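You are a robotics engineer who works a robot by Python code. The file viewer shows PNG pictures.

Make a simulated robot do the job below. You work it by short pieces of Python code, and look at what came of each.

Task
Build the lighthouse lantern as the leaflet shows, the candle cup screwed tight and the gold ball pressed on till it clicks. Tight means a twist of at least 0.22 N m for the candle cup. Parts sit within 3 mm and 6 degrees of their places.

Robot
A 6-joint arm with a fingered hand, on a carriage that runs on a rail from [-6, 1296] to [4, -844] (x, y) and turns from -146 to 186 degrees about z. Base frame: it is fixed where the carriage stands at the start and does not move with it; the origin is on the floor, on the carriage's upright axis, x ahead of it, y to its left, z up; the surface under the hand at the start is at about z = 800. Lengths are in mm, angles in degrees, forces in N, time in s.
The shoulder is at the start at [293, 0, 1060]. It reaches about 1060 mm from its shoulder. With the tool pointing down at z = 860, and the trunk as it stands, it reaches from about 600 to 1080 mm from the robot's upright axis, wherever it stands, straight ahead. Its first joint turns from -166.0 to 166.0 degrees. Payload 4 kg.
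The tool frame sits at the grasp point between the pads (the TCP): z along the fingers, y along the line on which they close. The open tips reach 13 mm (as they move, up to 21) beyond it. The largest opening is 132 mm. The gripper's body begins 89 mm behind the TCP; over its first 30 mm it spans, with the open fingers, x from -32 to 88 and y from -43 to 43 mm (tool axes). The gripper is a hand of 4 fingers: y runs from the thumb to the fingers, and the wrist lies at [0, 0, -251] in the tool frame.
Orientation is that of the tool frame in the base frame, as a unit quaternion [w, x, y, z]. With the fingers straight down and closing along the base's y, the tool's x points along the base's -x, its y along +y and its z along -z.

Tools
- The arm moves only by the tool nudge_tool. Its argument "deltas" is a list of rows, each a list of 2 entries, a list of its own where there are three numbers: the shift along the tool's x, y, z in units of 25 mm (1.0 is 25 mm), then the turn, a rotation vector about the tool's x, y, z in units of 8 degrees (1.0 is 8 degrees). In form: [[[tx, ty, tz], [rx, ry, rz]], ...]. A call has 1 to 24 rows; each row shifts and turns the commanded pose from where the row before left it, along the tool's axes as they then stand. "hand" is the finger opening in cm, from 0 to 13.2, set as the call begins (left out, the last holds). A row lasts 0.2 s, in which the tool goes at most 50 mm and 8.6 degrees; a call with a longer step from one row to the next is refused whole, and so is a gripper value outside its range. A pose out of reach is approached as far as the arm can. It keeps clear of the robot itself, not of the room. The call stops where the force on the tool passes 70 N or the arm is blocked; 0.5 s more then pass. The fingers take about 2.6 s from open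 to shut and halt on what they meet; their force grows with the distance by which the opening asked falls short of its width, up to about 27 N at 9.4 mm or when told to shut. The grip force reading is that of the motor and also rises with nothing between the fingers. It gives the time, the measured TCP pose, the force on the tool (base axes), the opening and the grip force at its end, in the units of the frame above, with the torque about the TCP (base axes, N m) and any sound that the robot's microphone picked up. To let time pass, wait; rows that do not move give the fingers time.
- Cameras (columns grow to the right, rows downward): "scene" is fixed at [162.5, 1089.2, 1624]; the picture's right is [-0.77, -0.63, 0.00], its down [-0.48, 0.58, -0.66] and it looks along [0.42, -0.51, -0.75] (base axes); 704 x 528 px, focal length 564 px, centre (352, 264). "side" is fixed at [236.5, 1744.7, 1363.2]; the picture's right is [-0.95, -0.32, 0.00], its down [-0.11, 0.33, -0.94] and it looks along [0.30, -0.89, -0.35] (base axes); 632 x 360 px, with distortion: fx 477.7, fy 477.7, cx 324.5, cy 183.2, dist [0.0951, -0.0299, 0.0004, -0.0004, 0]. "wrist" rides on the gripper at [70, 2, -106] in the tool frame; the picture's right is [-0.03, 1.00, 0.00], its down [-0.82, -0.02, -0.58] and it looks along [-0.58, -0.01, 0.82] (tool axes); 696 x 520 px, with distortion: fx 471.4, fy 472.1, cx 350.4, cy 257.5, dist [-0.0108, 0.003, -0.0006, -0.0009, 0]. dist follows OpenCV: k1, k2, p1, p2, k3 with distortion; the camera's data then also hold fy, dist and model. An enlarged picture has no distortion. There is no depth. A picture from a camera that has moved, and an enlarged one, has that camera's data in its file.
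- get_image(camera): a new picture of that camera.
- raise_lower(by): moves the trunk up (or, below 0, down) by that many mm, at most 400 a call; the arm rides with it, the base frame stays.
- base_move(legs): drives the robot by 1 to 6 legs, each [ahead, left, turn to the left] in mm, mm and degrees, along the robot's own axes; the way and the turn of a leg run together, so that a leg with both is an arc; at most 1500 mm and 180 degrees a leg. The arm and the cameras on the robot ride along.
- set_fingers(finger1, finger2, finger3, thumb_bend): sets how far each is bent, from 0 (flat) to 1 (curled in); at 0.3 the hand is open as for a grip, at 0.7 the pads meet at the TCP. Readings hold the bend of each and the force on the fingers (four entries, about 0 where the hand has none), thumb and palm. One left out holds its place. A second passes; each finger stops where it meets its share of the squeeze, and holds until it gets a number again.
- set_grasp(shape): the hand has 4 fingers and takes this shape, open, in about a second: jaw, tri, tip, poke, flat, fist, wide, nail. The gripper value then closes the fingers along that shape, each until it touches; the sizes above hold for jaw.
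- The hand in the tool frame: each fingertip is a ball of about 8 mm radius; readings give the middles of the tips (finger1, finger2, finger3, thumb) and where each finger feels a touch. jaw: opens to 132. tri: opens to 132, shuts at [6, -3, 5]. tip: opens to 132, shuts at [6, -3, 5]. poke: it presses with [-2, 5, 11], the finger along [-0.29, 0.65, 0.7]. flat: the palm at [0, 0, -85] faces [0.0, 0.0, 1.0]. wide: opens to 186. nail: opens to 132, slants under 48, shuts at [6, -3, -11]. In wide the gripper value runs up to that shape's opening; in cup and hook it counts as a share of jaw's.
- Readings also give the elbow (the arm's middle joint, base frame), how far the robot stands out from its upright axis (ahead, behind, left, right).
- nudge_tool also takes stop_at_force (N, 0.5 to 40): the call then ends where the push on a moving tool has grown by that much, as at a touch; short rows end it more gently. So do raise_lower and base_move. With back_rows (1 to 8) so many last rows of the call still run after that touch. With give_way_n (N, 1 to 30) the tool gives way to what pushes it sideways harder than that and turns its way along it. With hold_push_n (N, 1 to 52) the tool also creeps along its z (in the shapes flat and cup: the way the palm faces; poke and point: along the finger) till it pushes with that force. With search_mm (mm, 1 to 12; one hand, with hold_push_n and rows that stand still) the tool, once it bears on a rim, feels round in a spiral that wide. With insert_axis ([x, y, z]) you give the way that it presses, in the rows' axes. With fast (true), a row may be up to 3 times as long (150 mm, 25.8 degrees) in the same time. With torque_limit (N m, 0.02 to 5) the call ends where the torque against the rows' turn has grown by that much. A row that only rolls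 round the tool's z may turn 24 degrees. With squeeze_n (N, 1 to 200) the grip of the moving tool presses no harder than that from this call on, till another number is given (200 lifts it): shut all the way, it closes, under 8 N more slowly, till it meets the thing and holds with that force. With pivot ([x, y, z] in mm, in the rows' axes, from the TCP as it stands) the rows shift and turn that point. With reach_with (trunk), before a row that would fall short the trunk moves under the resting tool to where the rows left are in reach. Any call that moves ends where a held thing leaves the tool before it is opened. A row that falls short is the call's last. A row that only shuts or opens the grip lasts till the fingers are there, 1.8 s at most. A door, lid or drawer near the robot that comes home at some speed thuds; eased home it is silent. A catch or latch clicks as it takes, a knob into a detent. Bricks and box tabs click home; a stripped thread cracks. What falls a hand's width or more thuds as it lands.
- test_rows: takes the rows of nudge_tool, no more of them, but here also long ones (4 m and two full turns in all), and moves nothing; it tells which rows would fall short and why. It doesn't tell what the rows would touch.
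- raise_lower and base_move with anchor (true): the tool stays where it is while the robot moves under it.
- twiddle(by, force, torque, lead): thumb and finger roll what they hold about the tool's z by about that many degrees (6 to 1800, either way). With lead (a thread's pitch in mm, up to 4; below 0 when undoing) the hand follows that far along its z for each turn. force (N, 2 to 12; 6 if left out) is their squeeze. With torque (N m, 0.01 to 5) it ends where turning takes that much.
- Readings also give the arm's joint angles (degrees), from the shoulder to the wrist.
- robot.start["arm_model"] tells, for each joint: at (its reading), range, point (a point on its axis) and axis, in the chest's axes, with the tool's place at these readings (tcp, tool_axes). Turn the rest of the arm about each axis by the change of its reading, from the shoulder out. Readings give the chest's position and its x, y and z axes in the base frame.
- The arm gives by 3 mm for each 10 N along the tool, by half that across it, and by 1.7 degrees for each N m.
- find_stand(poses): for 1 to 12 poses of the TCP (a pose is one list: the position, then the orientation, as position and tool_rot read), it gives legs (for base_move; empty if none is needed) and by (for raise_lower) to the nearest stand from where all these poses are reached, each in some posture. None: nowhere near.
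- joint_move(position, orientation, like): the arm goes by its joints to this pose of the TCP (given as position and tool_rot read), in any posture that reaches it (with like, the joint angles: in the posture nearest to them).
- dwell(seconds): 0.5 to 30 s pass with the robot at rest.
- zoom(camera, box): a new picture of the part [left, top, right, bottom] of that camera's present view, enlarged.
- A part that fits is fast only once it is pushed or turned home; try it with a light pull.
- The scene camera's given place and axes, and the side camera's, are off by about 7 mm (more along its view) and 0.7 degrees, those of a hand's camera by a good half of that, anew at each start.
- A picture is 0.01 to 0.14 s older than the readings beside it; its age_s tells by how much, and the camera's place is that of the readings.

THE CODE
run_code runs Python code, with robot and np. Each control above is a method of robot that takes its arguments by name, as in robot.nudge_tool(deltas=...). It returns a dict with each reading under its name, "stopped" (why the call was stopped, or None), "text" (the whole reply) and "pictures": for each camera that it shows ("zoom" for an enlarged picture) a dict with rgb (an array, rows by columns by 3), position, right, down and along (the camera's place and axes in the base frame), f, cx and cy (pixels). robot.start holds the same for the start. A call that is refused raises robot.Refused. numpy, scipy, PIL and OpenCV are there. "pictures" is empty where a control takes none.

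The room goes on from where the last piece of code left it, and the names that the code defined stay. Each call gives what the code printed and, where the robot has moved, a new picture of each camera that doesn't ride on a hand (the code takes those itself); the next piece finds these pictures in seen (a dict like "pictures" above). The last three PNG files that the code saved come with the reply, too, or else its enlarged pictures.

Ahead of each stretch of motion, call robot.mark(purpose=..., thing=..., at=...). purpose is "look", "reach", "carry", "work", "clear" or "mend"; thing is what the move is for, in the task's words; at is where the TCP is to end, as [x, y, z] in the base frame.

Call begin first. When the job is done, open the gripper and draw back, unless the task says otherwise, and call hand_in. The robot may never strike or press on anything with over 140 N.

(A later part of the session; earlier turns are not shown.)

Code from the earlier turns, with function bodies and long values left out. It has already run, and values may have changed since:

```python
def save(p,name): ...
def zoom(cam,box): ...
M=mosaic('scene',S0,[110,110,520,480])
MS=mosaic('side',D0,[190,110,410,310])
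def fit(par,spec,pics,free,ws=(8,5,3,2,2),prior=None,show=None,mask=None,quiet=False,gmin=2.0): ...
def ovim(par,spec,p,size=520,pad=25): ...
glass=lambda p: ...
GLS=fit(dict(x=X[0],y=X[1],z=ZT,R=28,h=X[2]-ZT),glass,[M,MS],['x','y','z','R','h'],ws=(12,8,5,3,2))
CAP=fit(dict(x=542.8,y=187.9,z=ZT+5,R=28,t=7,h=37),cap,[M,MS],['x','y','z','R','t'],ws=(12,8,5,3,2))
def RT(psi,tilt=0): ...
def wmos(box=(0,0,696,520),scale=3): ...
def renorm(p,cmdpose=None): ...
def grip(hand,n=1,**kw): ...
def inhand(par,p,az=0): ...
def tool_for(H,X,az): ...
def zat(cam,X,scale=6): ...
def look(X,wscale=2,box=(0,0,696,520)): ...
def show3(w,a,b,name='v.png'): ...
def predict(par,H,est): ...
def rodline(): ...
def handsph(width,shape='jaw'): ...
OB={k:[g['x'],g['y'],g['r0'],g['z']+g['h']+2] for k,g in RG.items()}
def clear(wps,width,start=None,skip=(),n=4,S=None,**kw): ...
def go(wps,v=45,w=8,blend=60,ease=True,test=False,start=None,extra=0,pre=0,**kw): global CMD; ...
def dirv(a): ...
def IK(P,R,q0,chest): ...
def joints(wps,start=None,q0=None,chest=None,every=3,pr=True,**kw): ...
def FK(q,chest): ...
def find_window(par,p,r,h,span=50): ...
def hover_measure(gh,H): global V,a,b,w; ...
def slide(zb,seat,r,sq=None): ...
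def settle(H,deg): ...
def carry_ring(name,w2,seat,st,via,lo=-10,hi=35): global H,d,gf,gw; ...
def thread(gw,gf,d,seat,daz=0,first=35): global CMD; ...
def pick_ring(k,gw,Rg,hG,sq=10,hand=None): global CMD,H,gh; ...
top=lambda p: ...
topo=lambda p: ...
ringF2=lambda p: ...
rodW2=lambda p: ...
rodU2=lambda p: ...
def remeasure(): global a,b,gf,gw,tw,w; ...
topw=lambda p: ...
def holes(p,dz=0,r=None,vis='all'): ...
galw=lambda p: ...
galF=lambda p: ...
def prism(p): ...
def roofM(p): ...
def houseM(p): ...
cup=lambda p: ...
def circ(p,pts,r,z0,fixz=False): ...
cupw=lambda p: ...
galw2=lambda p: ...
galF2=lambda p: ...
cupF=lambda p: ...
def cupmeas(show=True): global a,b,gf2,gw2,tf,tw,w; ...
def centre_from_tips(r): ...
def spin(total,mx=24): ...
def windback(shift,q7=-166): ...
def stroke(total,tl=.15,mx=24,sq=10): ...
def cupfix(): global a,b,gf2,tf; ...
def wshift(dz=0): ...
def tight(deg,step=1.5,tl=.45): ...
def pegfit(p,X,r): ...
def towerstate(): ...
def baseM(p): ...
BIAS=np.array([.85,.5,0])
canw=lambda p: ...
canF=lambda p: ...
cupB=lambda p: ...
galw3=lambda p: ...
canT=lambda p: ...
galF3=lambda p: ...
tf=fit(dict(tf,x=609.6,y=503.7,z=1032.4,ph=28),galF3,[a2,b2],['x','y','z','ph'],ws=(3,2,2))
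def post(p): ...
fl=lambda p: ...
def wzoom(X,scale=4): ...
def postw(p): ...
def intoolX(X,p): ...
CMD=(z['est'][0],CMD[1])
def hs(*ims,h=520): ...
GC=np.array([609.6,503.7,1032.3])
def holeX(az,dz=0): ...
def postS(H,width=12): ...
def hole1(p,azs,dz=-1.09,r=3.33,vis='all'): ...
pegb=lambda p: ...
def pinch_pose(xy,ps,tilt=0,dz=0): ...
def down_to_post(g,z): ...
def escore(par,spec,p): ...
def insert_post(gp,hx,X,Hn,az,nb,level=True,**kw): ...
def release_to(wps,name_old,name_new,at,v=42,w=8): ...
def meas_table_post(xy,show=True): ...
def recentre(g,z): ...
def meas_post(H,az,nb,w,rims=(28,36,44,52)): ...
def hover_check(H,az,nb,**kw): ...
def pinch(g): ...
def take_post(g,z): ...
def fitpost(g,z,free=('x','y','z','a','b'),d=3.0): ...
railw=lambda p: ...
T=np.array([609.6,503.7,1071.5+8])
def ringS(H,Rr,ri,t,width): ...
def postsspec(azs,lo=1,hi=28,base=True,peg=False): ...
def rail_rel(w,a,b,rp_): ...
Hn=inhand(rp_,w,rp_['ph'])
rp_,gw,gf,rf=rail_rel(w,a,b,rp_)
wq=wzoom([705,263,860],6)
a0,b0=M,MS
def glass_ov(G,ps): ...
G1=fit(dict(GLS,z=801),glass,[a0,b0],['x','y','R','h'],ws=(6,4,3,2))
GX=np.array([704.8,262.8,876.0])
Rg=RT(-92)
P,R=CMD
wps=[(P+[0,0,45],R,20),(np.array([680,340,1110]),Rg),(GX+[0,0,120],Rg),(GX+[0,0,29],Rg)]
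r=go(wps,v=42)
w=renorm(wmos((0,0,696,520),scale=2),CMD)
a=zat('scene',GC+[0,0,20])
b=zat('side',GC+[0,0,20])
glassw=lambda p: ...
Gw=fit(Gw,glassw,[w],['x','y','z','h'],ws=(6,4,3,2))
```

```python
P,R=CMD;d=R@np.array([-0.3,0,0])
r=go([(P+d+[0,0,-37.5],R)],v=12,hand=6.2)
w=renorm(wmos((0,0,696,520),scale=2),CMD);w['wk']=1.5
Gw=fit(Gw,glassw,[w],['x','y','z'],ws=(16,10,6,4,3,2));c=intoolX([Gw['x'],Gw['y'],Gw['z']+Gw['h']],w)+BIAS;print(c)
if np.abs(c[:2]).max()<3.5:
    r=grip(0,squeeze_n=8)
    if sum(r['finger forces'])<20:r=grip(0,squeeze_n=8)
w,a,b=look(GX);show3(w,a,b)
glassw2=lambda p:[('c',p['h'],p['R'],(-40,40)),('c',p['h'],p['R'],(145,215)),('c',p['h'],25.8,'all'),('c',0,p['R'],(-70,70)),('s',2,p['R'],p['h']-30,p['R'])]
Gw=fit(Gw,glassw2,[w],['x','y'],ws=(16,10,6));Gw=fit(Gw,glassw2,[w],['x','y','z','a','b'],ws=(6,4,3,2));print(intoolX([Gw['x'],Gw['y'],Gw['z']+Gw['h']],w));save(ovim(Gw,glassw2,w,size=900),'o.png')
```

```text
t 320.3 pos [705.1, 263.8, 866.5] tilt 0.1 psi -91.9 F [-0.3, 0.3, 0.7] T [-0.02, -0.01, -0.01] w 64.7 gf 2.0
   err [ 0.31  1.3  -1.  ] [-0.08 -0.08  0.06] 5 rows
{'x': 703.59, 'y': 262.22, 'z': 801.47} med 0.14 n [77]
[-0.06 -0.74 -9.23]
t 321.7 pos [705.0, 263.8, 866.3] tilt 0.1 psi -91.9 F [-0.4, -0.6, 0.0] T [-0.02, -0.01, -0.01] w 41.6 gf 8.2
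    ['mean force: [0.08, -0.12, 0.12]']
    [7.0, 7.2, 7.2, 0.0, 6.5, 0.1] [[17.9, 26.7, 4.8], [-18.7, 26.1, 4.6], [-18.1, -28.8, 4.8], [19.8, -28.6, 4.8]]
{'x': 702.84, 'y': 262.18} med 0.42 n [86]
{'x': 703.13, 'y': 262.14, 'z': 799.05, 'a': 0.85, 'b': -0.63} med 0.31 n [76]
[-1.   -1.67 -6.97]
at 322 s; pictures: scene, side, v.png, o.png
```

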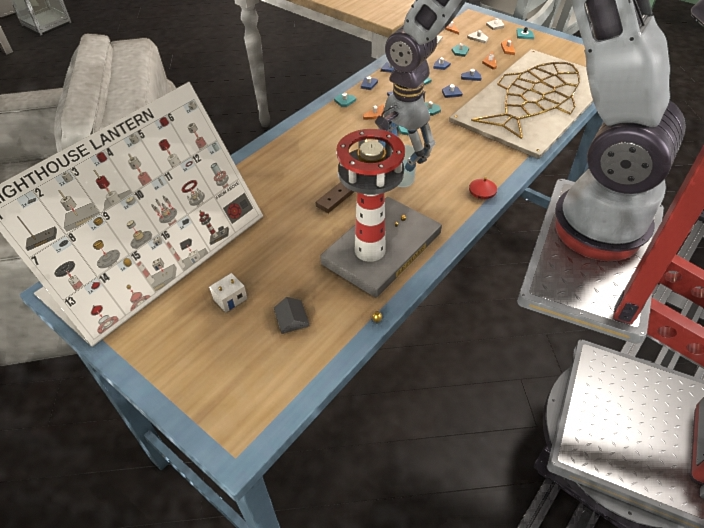

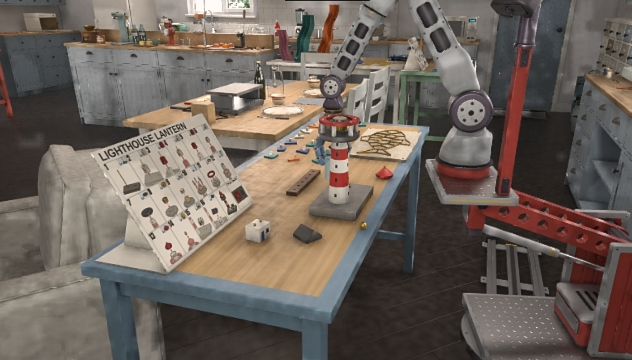

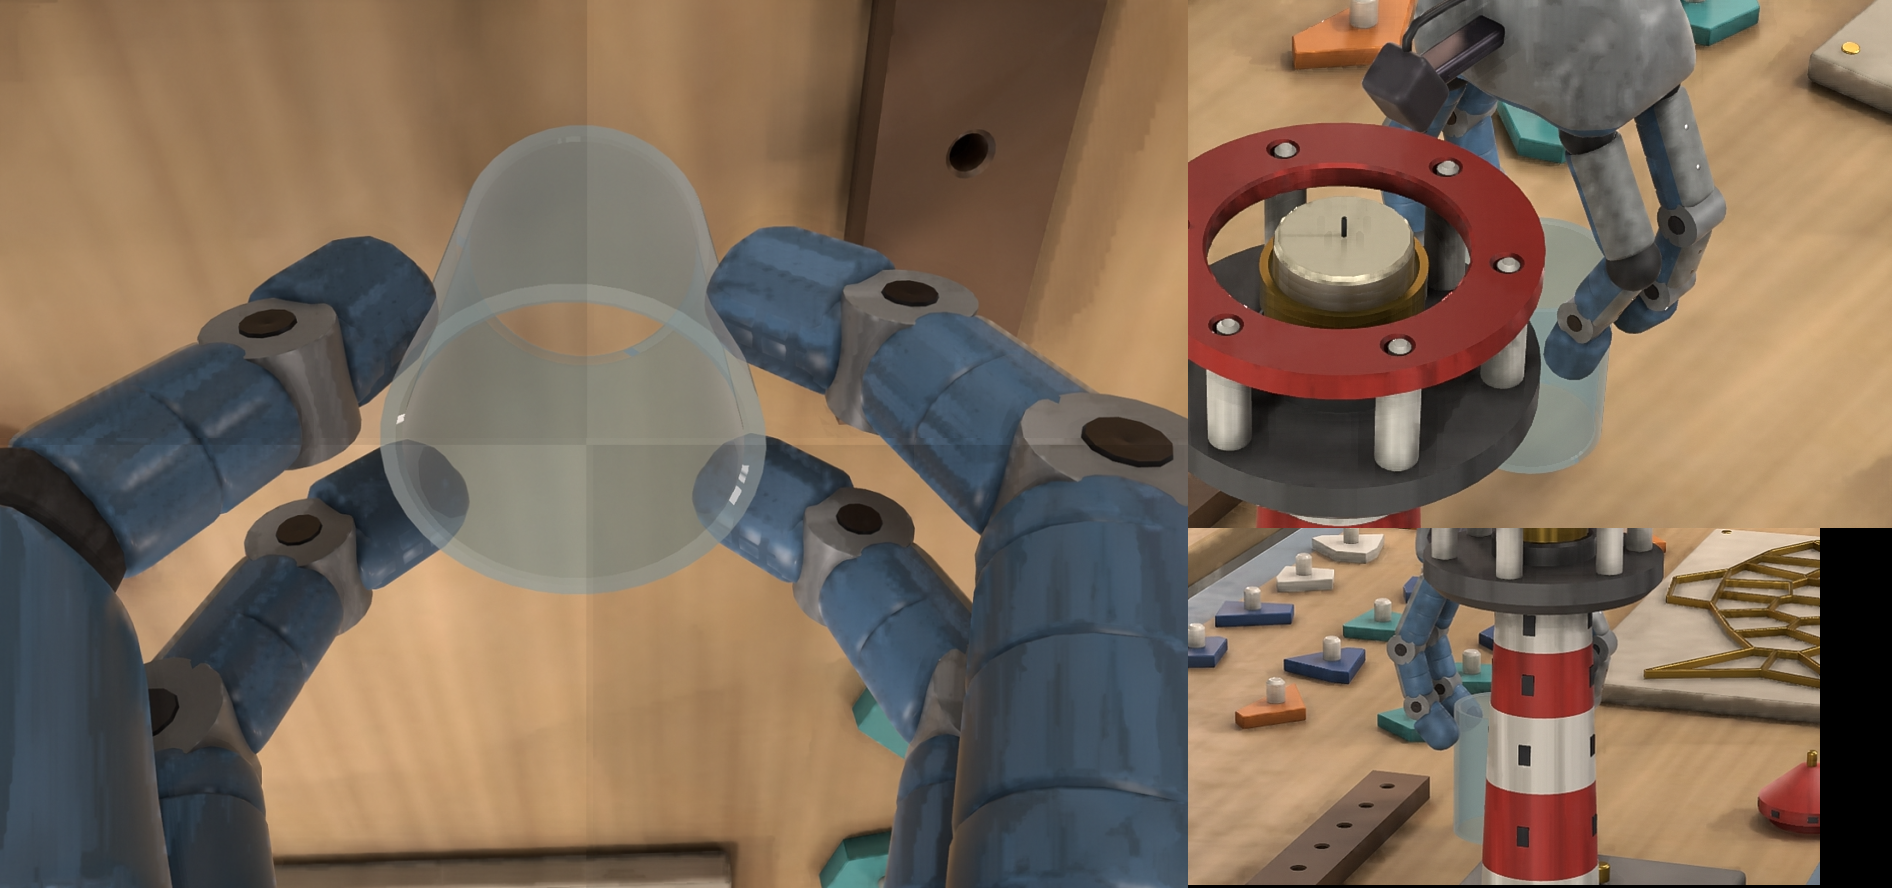

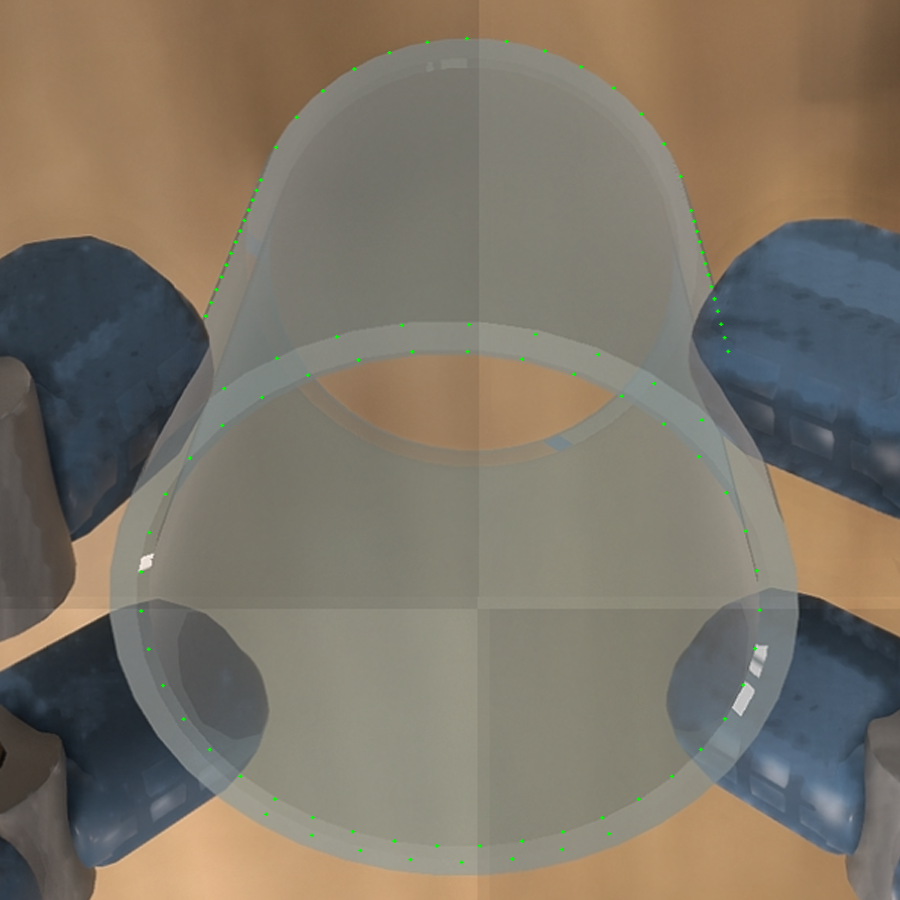

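```python
Gw=fit(dict(Gw,x=703.0,y=262.2,z=801.5,a=0,b=0),glassw,[w],['x','y'],ws=(10,6));Gw=fit(Gw,glassw,[w],['x','y','z','a','b'],ws=(5,3,2));print(intoolX([Gw['x'],Gw['y'],Gw['z']+Gw['h']],w))
assert np.hypot(Gw['a'],Gw['b'])<1.5
H=inhand(Gw,w);OB.pop('glass',None);T=np.array([609.3,503.7,1078.5])
gS=np.vstack([handsph(46),[np.r_[H[0]+H[1]@np.r_[26*dirv(A)[:2],h],2] for A in range(0,360,15) for h in(2,20,40,60)]])
wps=[(CMD[0]+[0,0,90],CMD[1]),tool_for(H,[660,380,1118],0),tool_for(H,T+[0,0,42],0)+(30,),tool_for(H,T,0)]
clear(wps,46,S=gS,n=5);joints(wps)
robot.mark(purpose='carry',thing='glass',at=tool_for(H,[609.3,503.7,1032],0)[0].round().tolist())
r=go(wps,v=36);print(r['finger forces'])
w,a,b=look(T+[0,0,0]);show3(w,a,b)
```

```text
{'x': 702.88, 'y': 262.24} med 0.55 n [76]
{'x': 703.04, 'y': 262.7, 'z': 801.73, 'a': 0.3, 'b': -0.16} med 0.14 n [69]
[-0.44 -1.77 -9.65]
  clear rail (6.5, [611.0, 504.0, 1143.0], [0.0, 24.0, 63.0])
  clear candle (7.2, [611.0, 504.0, 1143.0], [-23.0, 12.0, 63.0])
  clear table (7.4, [705.0, 263.0, 873.0], [-26.0, -8.0, 63.0])
  clear cupT (12.7, [611.0, 504.0, 1143.0], [-23.0, 12.0, 63.0])
  clear q148 (14.7, [611.0, 504.0, 1143.0], [12.0, -25.0, 63.0])
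 min [-27.   0.   0. 101.  -0.  32.   9.   0.] max [  8.  22.   0. 127.  -0.  77.  44.   0.] step [3. 2. 0. 3. 0. 3. 3.] end [-27.   4.   0. 105.  -0.  71.  44.]
t 325.3 pos [608.7, 507.3, 1143.7] tilt 0.1 psi -91.9 F [0.4, 0.3, -0.9] T [0.01, 0.02, 0.02] w 41.6 gf 7.9
   err [-2.58  2.87  0.25] [ 0.2  -0.13 -0.02] 16 rows
[7.1, 7.4, 7.0, 0.0, 6.5, 0.1]
at 325 s; pictures: scene, side, v.png
```

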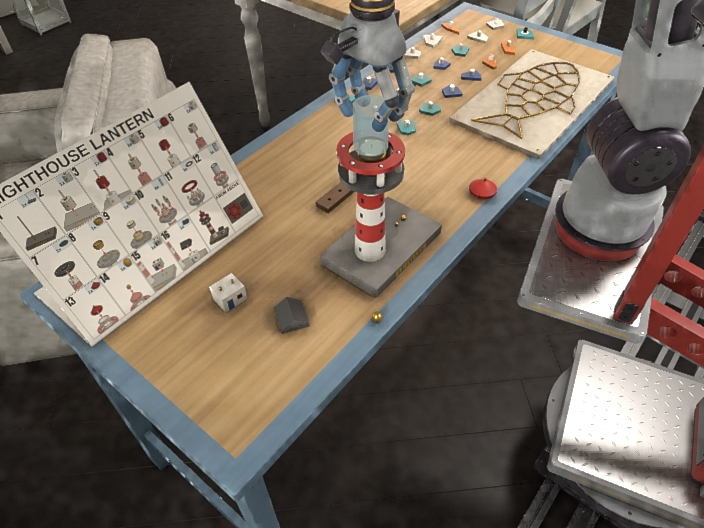

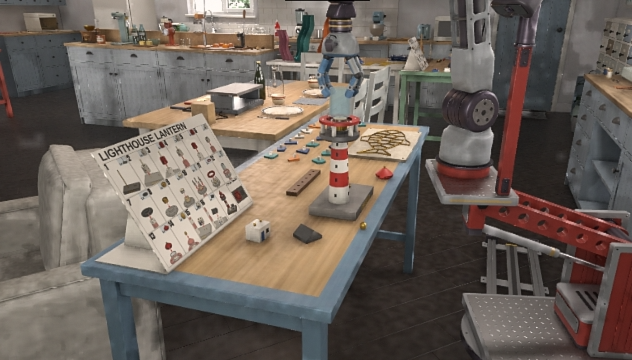

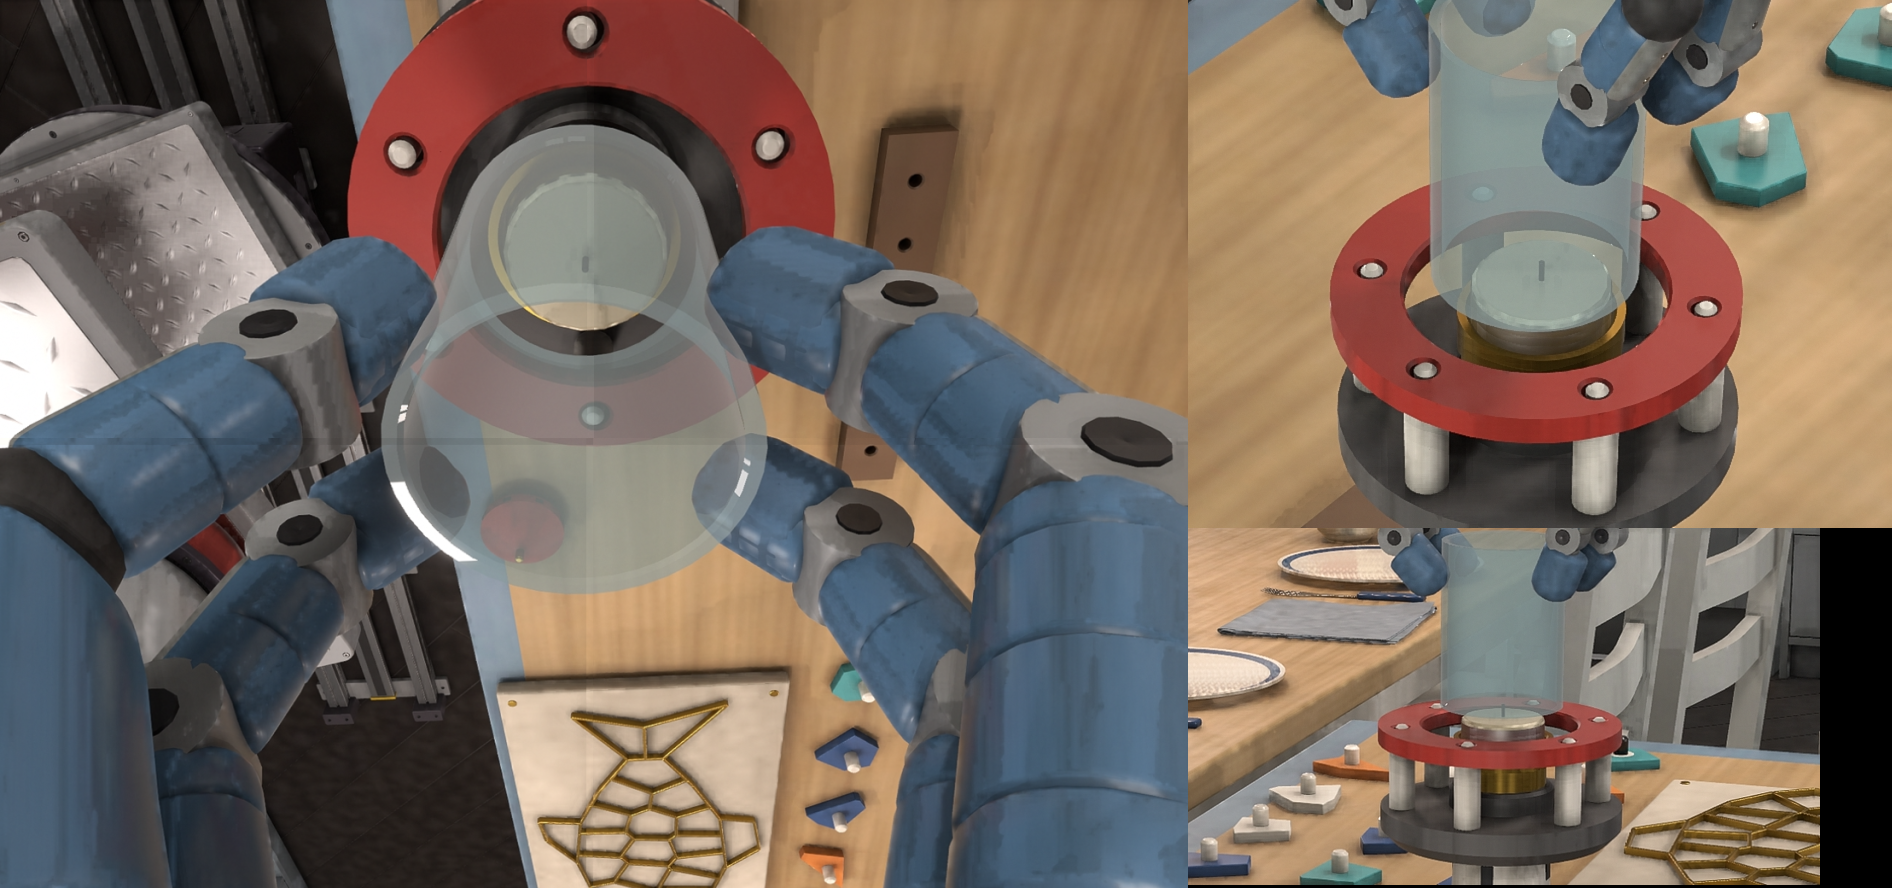

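```python
def glass_rel(w,Gp,rl0=None,cup0=None):
    Gp=fit(Gp,glassw,[w],['x','y','z','a','b'],ws=(4,3,2))
    rsp=lambda p:[('c',0,p['R'],(-85,85)),('c',-.7,p['ri'],(-70,70))]+[('c',0,4.75,'all',*(46*dirv(p['ph']+60*i)[:2])) for i in (0,1,2)]
    rl=fit(dict(rp_,x=609.6,y=503.7,z=1070,a=0,b=0),rsp,[w],['x','y'],ws=(24,16,10),quiet=True);rl=fit(rl,rsp,[w],['x','y','z','ph'],ws=(6,4,3,2))
    csp=lambda p:[('c',0,p['R'],(40,130)),('c',0,p['R'],(-130,-40))]
    cu=fit(dict(x=rl['x']-1,y=rl['y'],z=rl['z']-6,R=23.0),csp,[w],['x','y'],ws=(8,5,3,2))
    print('rail-glass',np.array([rl[k]-Gp[k] for k in 'xyz']),'cup-glass',np.array([cu[k]-Gp[k] for k in 'xyz']))
    save(hs(ovim(Gp,glassw,w,size=640),ovim(rl,rsp,w,size=640),ovim(cu,csp,w,size=640),h=640),'o.png');return Gp,rl,cu
Gp,rl,cu=glass_rel(w,predict(Gw,H,w['est']))
gf=fit(dict(tf),lambda p:[('c',0,p['R'],(-75,75))]+postsspec([88,148],1,14)(p),[a,b],['x','y','z','ph'],ws=(5,3,2))
Gf=fit(dict(Gp),lambda p:[('c',0,p['R'],(-80,80)),('s',2,28,50,28)],[a,b],['x','y','z'],ws=(6,4,3,2))
```

```text
{'x': 608.46, 'y': 505.77, 'z': 1078.68, 'a': 0.23, 'b': -0.08} med 0.15 n [71]
{'x': 610.09, 'y': 502.91, 'z': 1069.22, 'ph': 27.88} med 0.16 n [73]
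{'x': 608.34, 'y': 502.74} med 0.02 n [19]
rail-glass [ 1.62 -2.86 -9.46] cup-glass [ -0.12  -3.03 -15.46]
{'x': 610.8, 'y': 502.95, 'z': 1031.89, 'ph': 28.09} med 0.46 n [67, 73]
{'x': 609.47, 'y': 506.09, 'z': 1078.94} med 0.46 n [42, 42]
at 325 s; pictures: o.png
```

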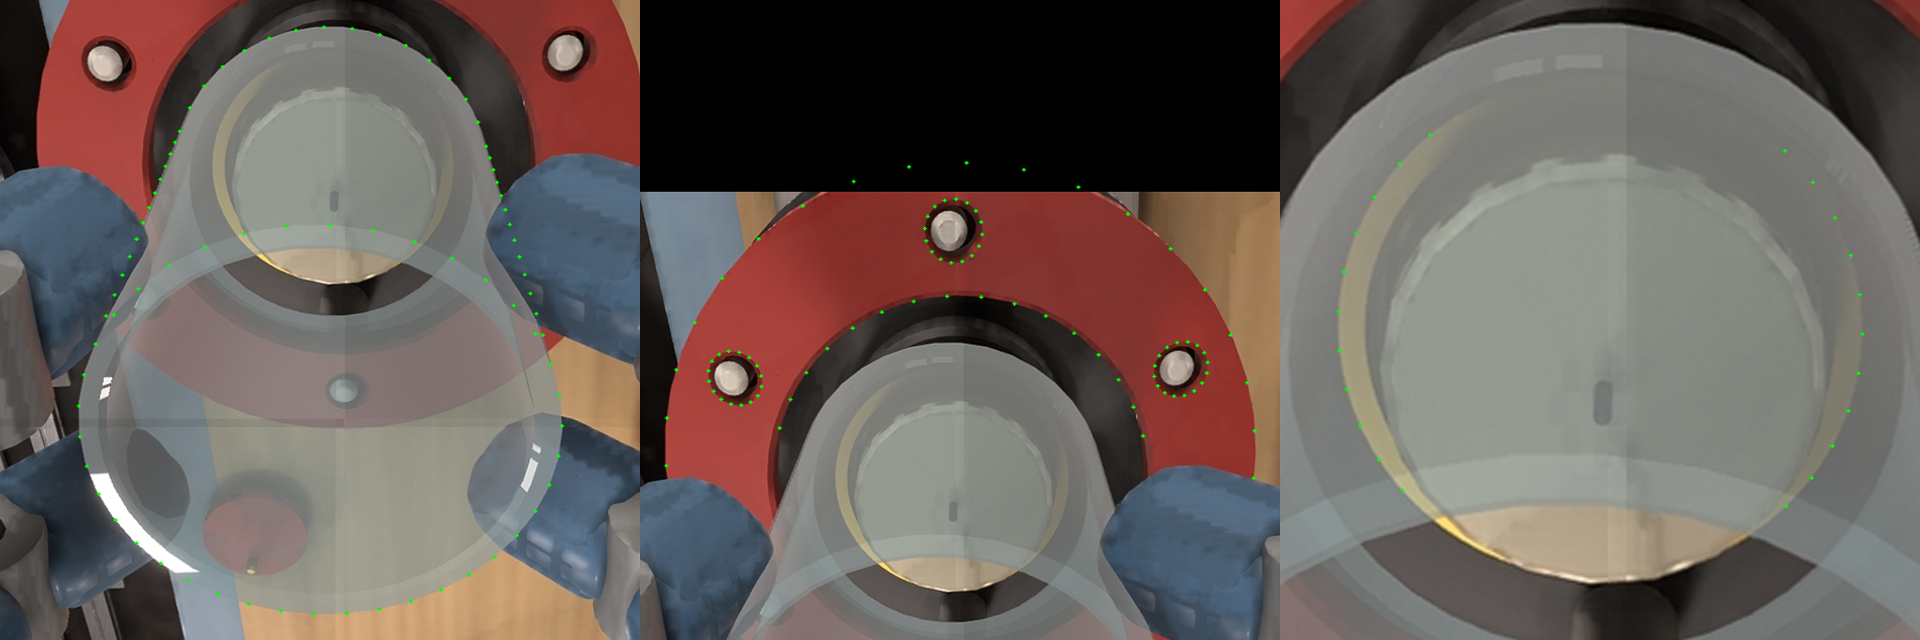

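```python
Hn=inhand(Gp,w);P,R=CMD;d=np.array([0.3,-3.0,0])
r=go([(P+d+[0,0,-7],R,3),(P+d+[0,0,-33],R)],v=4.5,ease=False,stop_at_force=2.5)
w,a,b=look(T+[0,0,-15]);show3(w,a,b)
Gp,rl,cu=glass_rel(w,predict(Gp,Hn,w['est']))
```

```text
t 327.4 pos [611.5, 503.6, 1110.5] tilt 0.1 psi -91.9 F [-0.3, 0.8, -1.1] T [-0.01, 0.03, -0.02] w 41.6 gf 7.8
   err [-0.08  2.17  0.05] [ 0.2  -0.13 -0.02] 8 rows
{'x': 609.37, 'y': 502.57, 'z': 1045.49, 'a': 0.49, 'b': 0.35} med 0.13 n [69]
{'x': 609.29, 'y': 502.91, 'z': 1069.81, 'ph': 27.92} med 0.17 n [73]
{'x': 607.51, 'y': 502.75} med 0.15 n [15]
rail-glass [-0.08  0.34 24.33] cup-glass [-1.85  0.18 18.33]
at 327 s; pictures: scene, side, v.png, o.png
```

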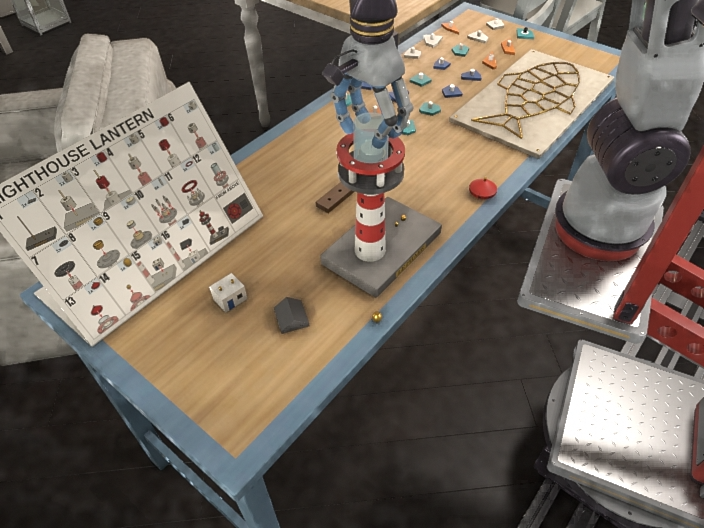

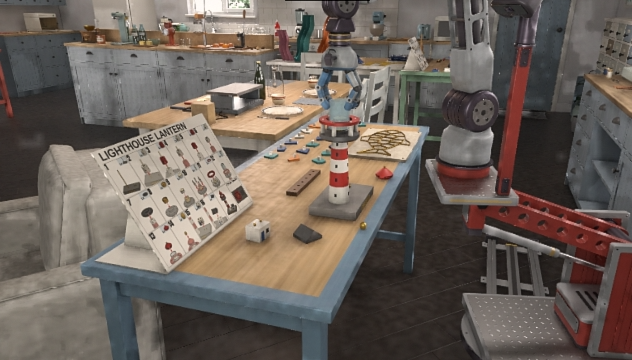

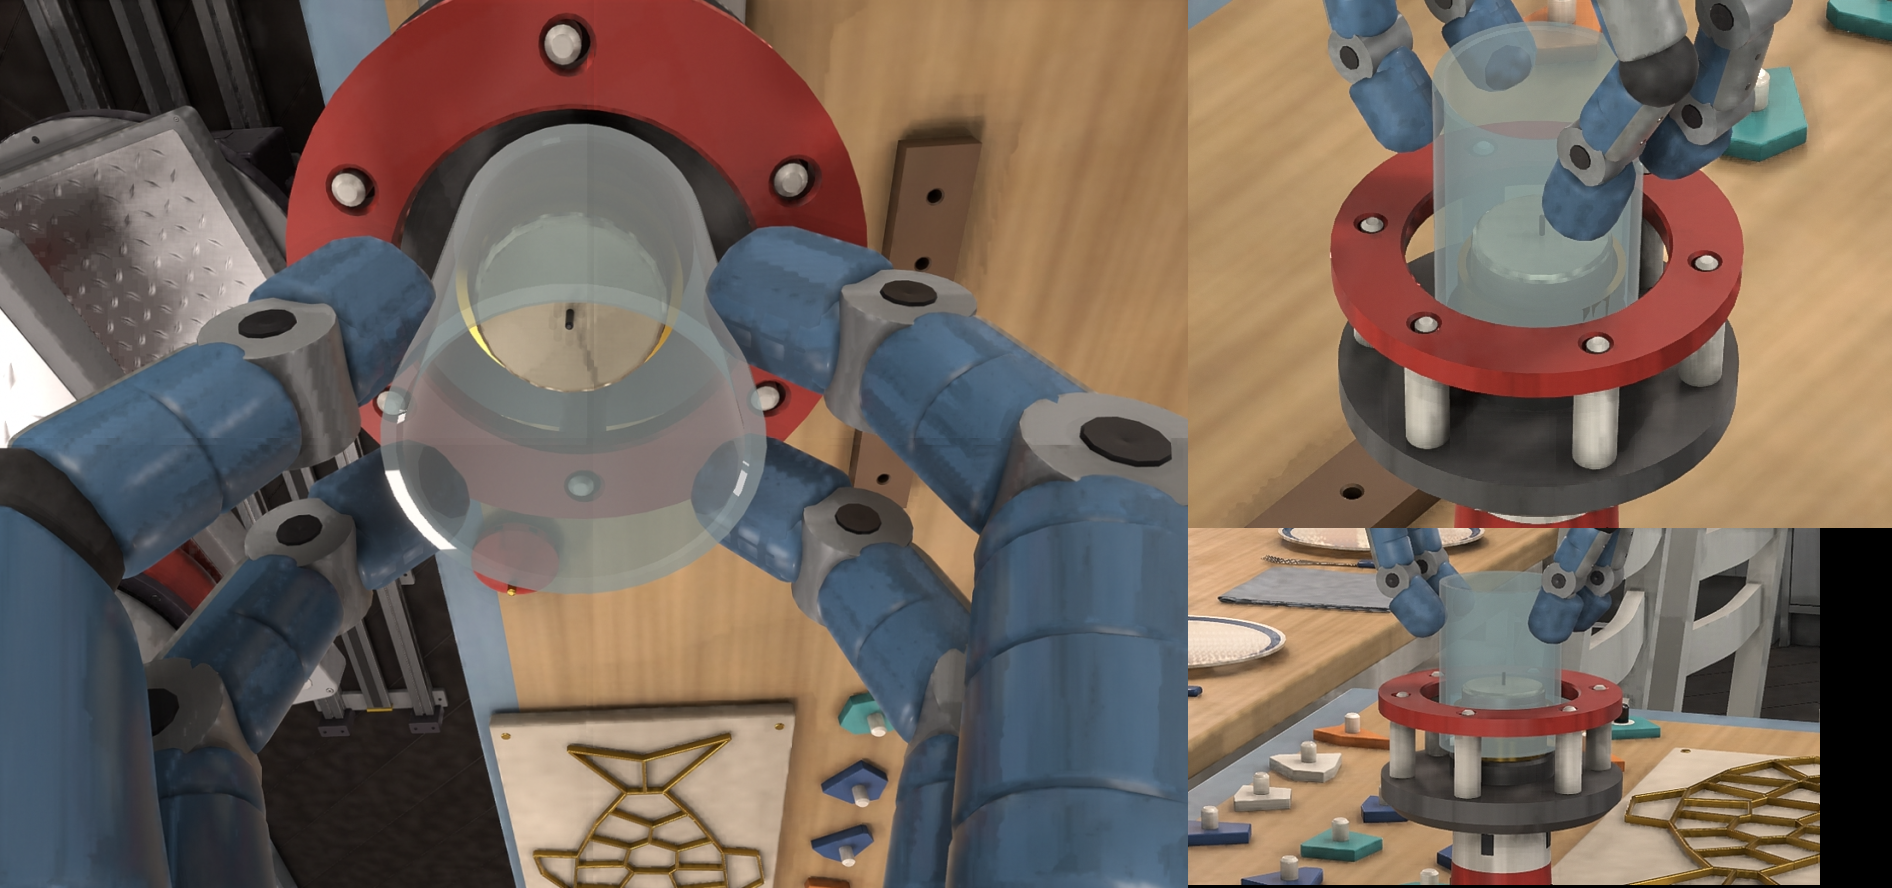

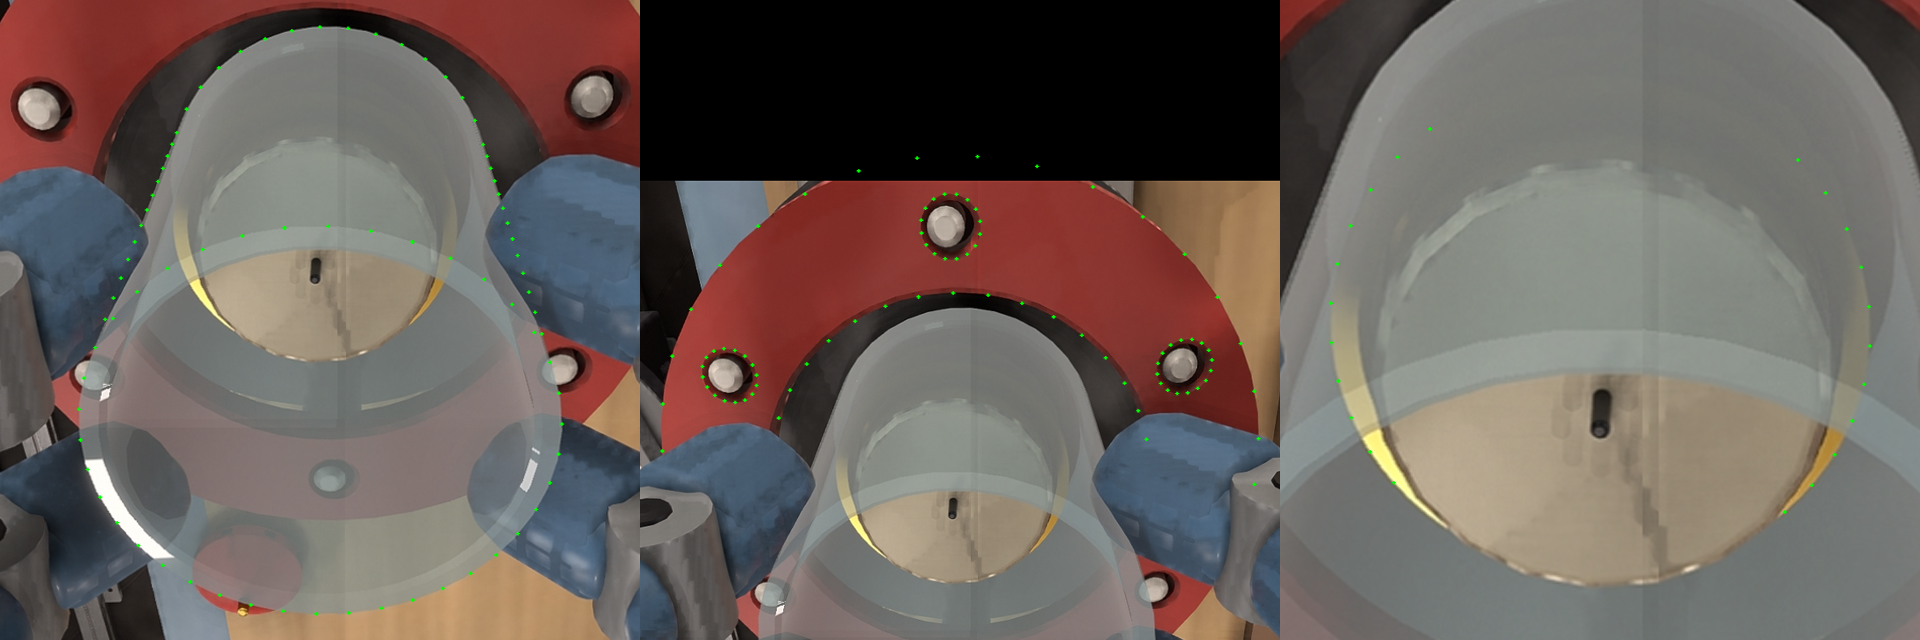

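```python
P,R=CMD;d=np.array([-1.1,0.3,0])
r=go([(P+d+[0,0,-2],R,1),(P+d+[0,0,-16.5],R)],v=3,ease=False,stop_at_force=3)
w,a,b=look(T+[0,0,-15]);show3(w,a,b)
Gp,rl,cu=glass_rel(w,predict(Gp,Hn,w['est']))
```

```text
t 329.4 pos [610.3, 502.6, 1096.7] tilt 0.1 psi -91.9 F [0.0, 0.7, 0.1] T [0.0, 0.05, 0.02] w 41.8 gf 7.5
    ["stopped in row 6: the force on the tool changed by as much as was asked; the commanded pose now lies on the row's line, as far along as the tool got"]
{'x': 608.59, 'y': 502.41, 'z': 1032.15, 'a': -0.07, 'b': 0.05} med 0.14 n [68]
{'x': 609.02, 'y': 502.15, 'z': 1069.76, 'ph': 27.93} med 0.21 n [67]
{'x': 607.28, 'y': 501.95} med 0.11 n [18]
rail-glass [ 0.43 -0.27 37.62] cup-glass [-1.31 -0.46 31.62]
at 329 s; pictures: scene, side, v.png, o.png
```

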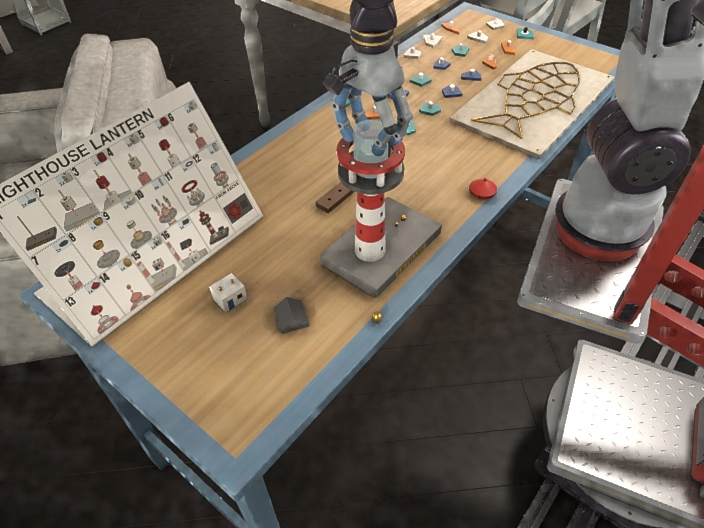

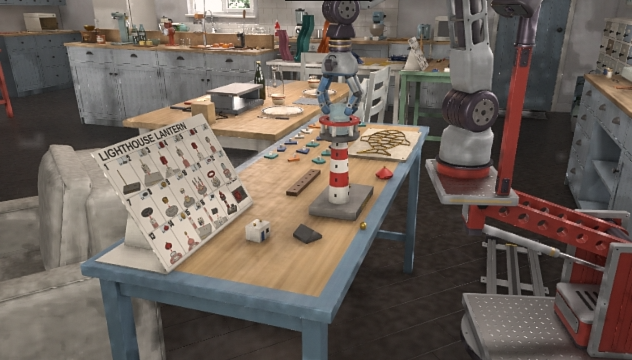

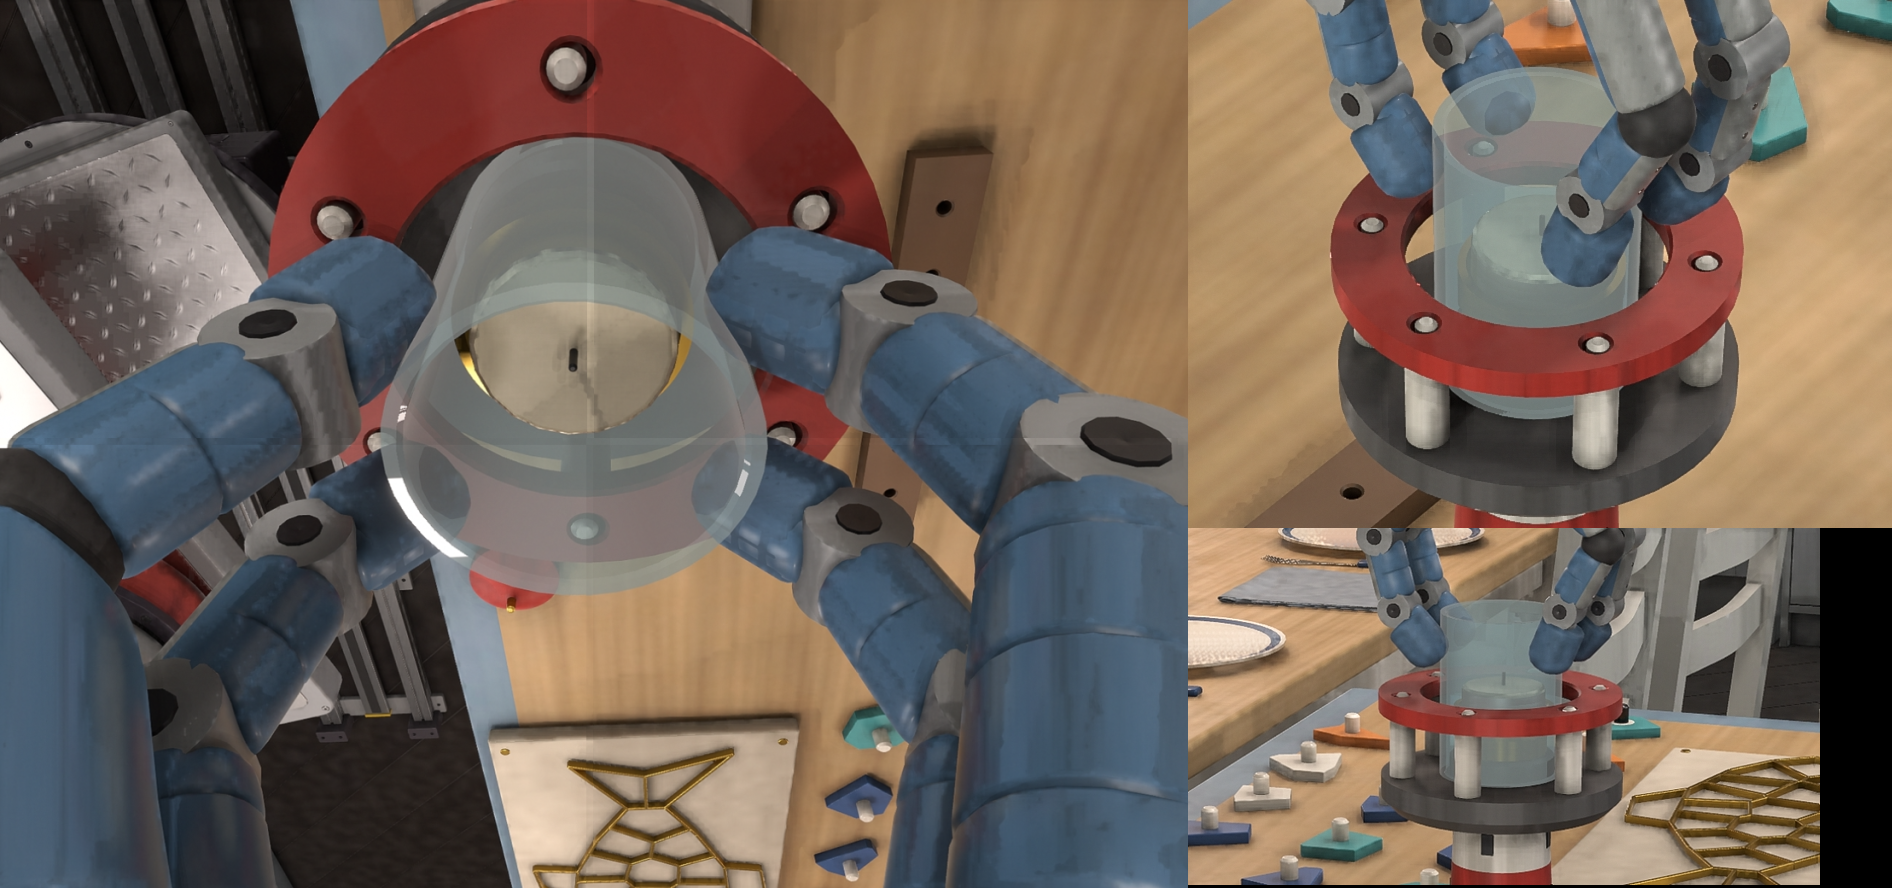

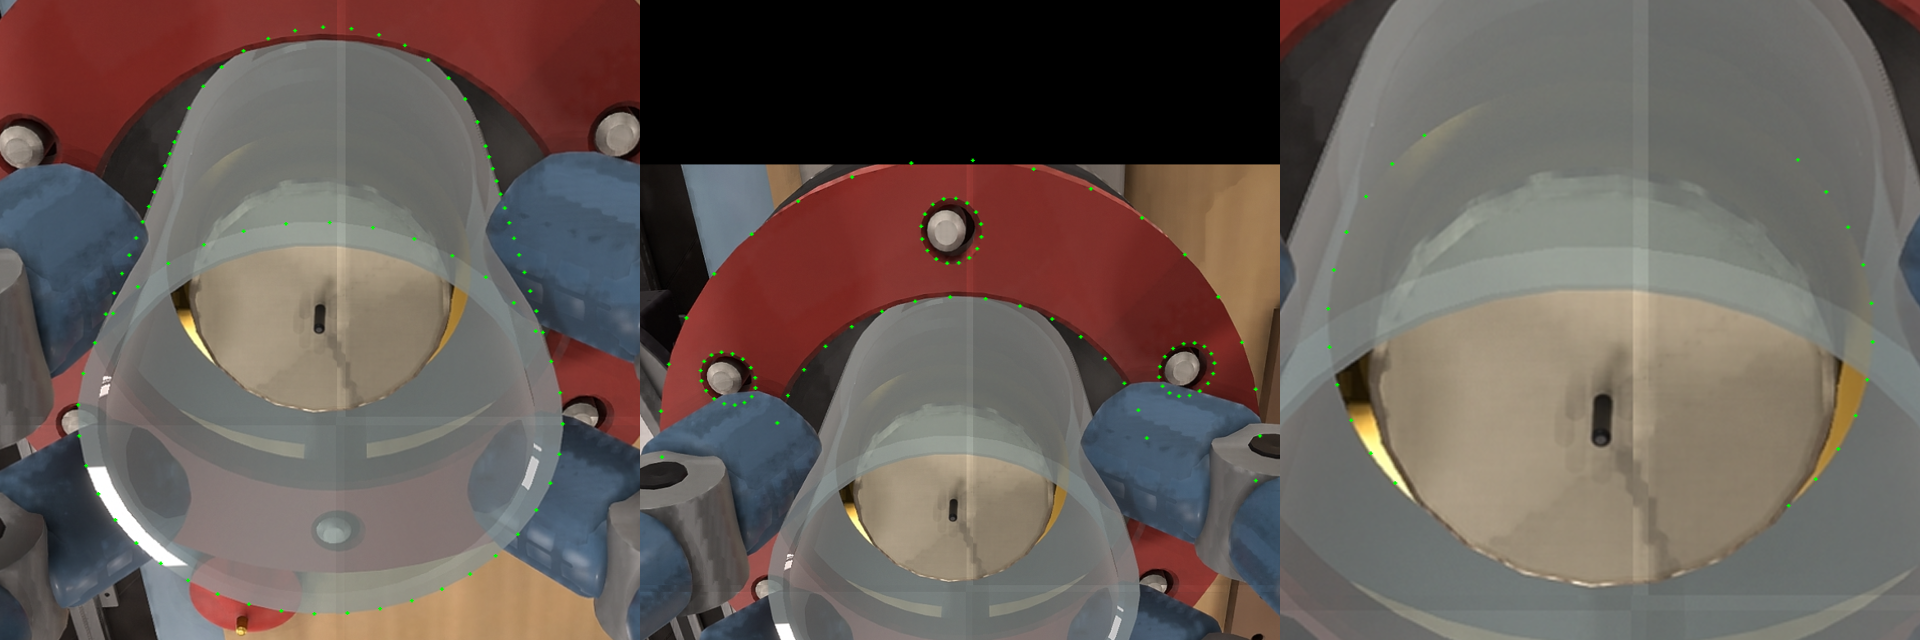

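```python
ims=[zoom('scene',b_)['rgb'] for b_ in ([50,270,167,358],[130,215,247,303],[170,160,287,248])]
save(hs(*ims,h=480),'v.png')
a=zat('scene',[541,188,820]);b=zat('side',[541,188,820]);wq=wzoom([541,188,820],6)
save(hs(a['rgb'][150:380,230:480],b['rgb'][110:250,230:400],wq['rgb'],h=520),'o.png');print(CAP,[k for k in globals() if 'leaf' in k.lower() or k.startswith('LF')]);import os;print([f for f in os.listdir('.') if not f.endswith('zoom.png')][:80])
```

```text
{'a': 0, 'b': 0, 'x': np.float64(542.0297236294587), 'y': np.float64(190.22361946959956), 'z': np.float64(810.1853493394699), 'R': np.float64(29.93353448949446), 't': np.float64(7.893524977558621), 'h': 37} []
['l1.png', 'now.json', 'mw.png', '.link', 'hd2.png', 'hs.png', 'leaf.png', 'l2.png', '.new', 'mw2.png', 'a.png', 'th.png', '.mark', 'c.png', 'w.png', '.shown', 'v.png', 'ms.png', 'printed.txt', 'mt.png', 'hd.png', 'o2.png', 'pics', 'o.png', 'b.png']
at 329 s; pictures: v.png, o.png
```

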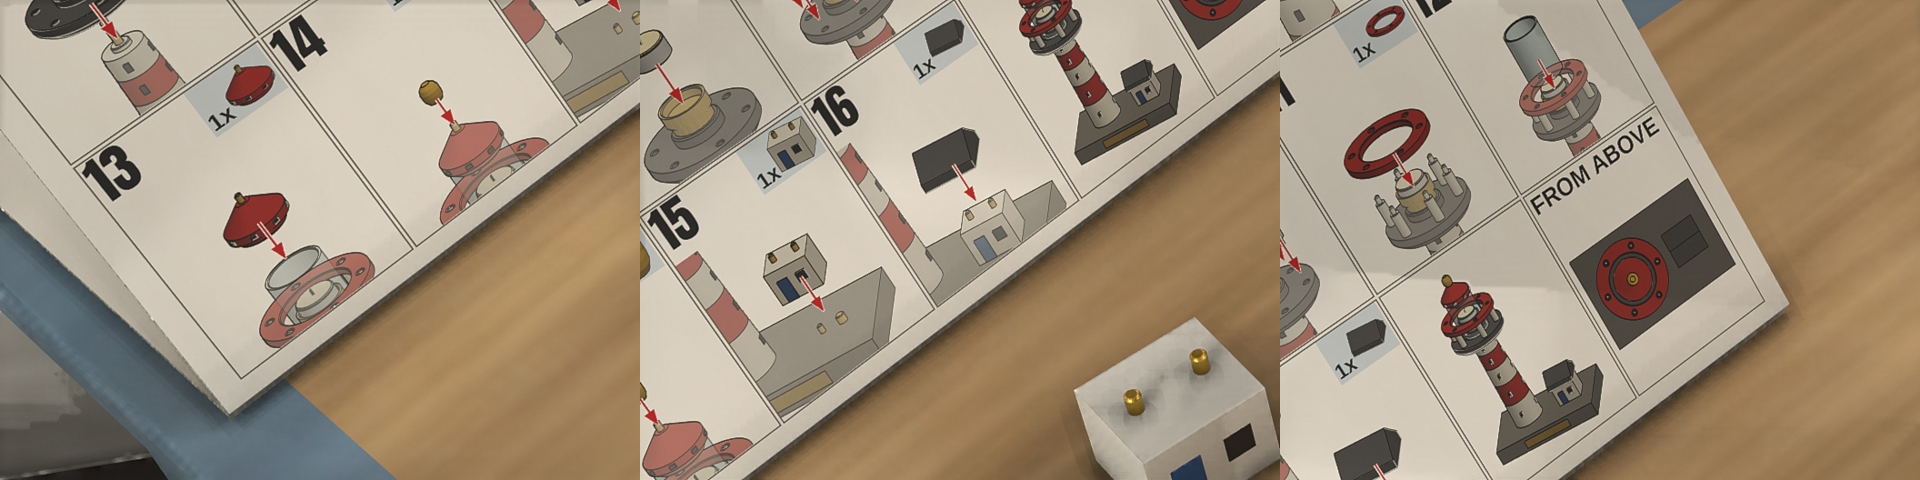

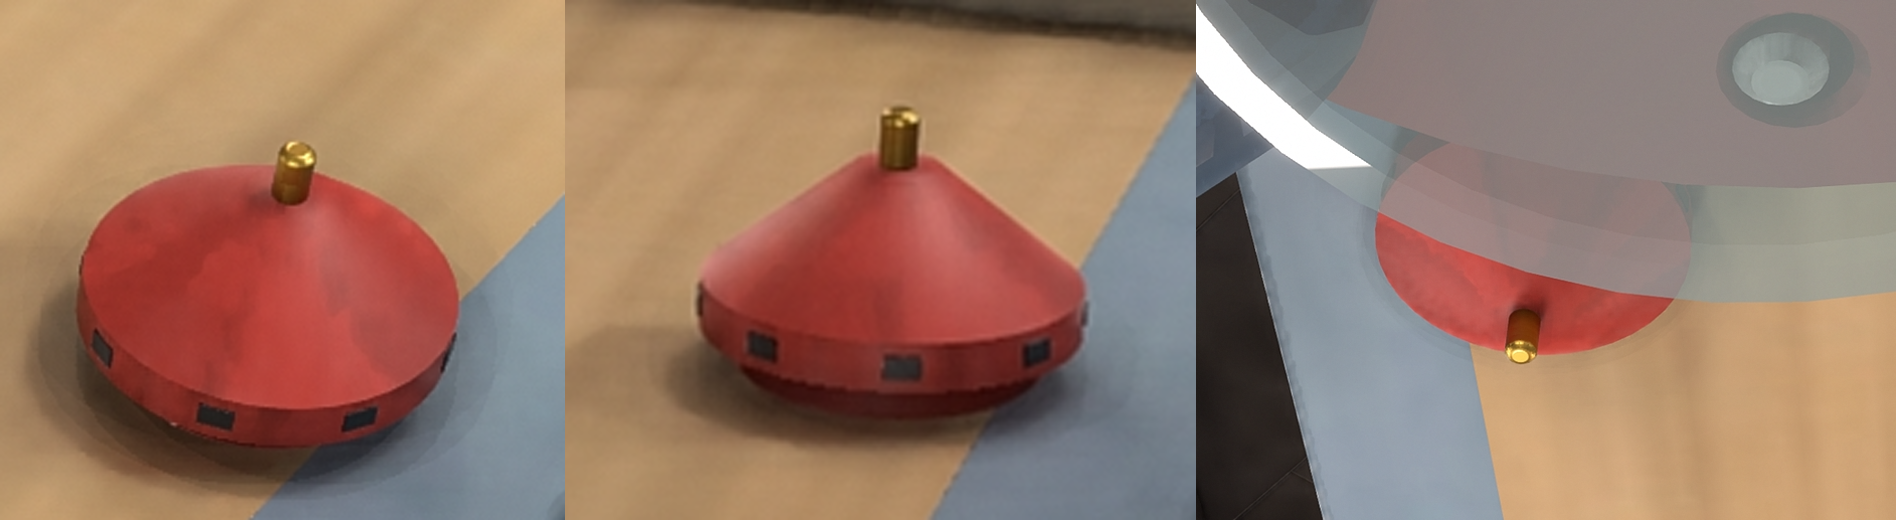

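View l2.png

```text
The path l2.png is not an absolute path, it should start with `/`. Maybe you meant /l2.png?
```

```python
print(os.getcwd());from PIL import Image
for f in ['leaf.png','l1.png','l2.png']:print(f,Image.open(f).size)
```

```text
/workdir/runs/start0
leaf.png (704, 528)
l1.png (1250, 1450)
l2.png (1250, 1450)
at 329 s; pictures: none, as the robot has not moved
```

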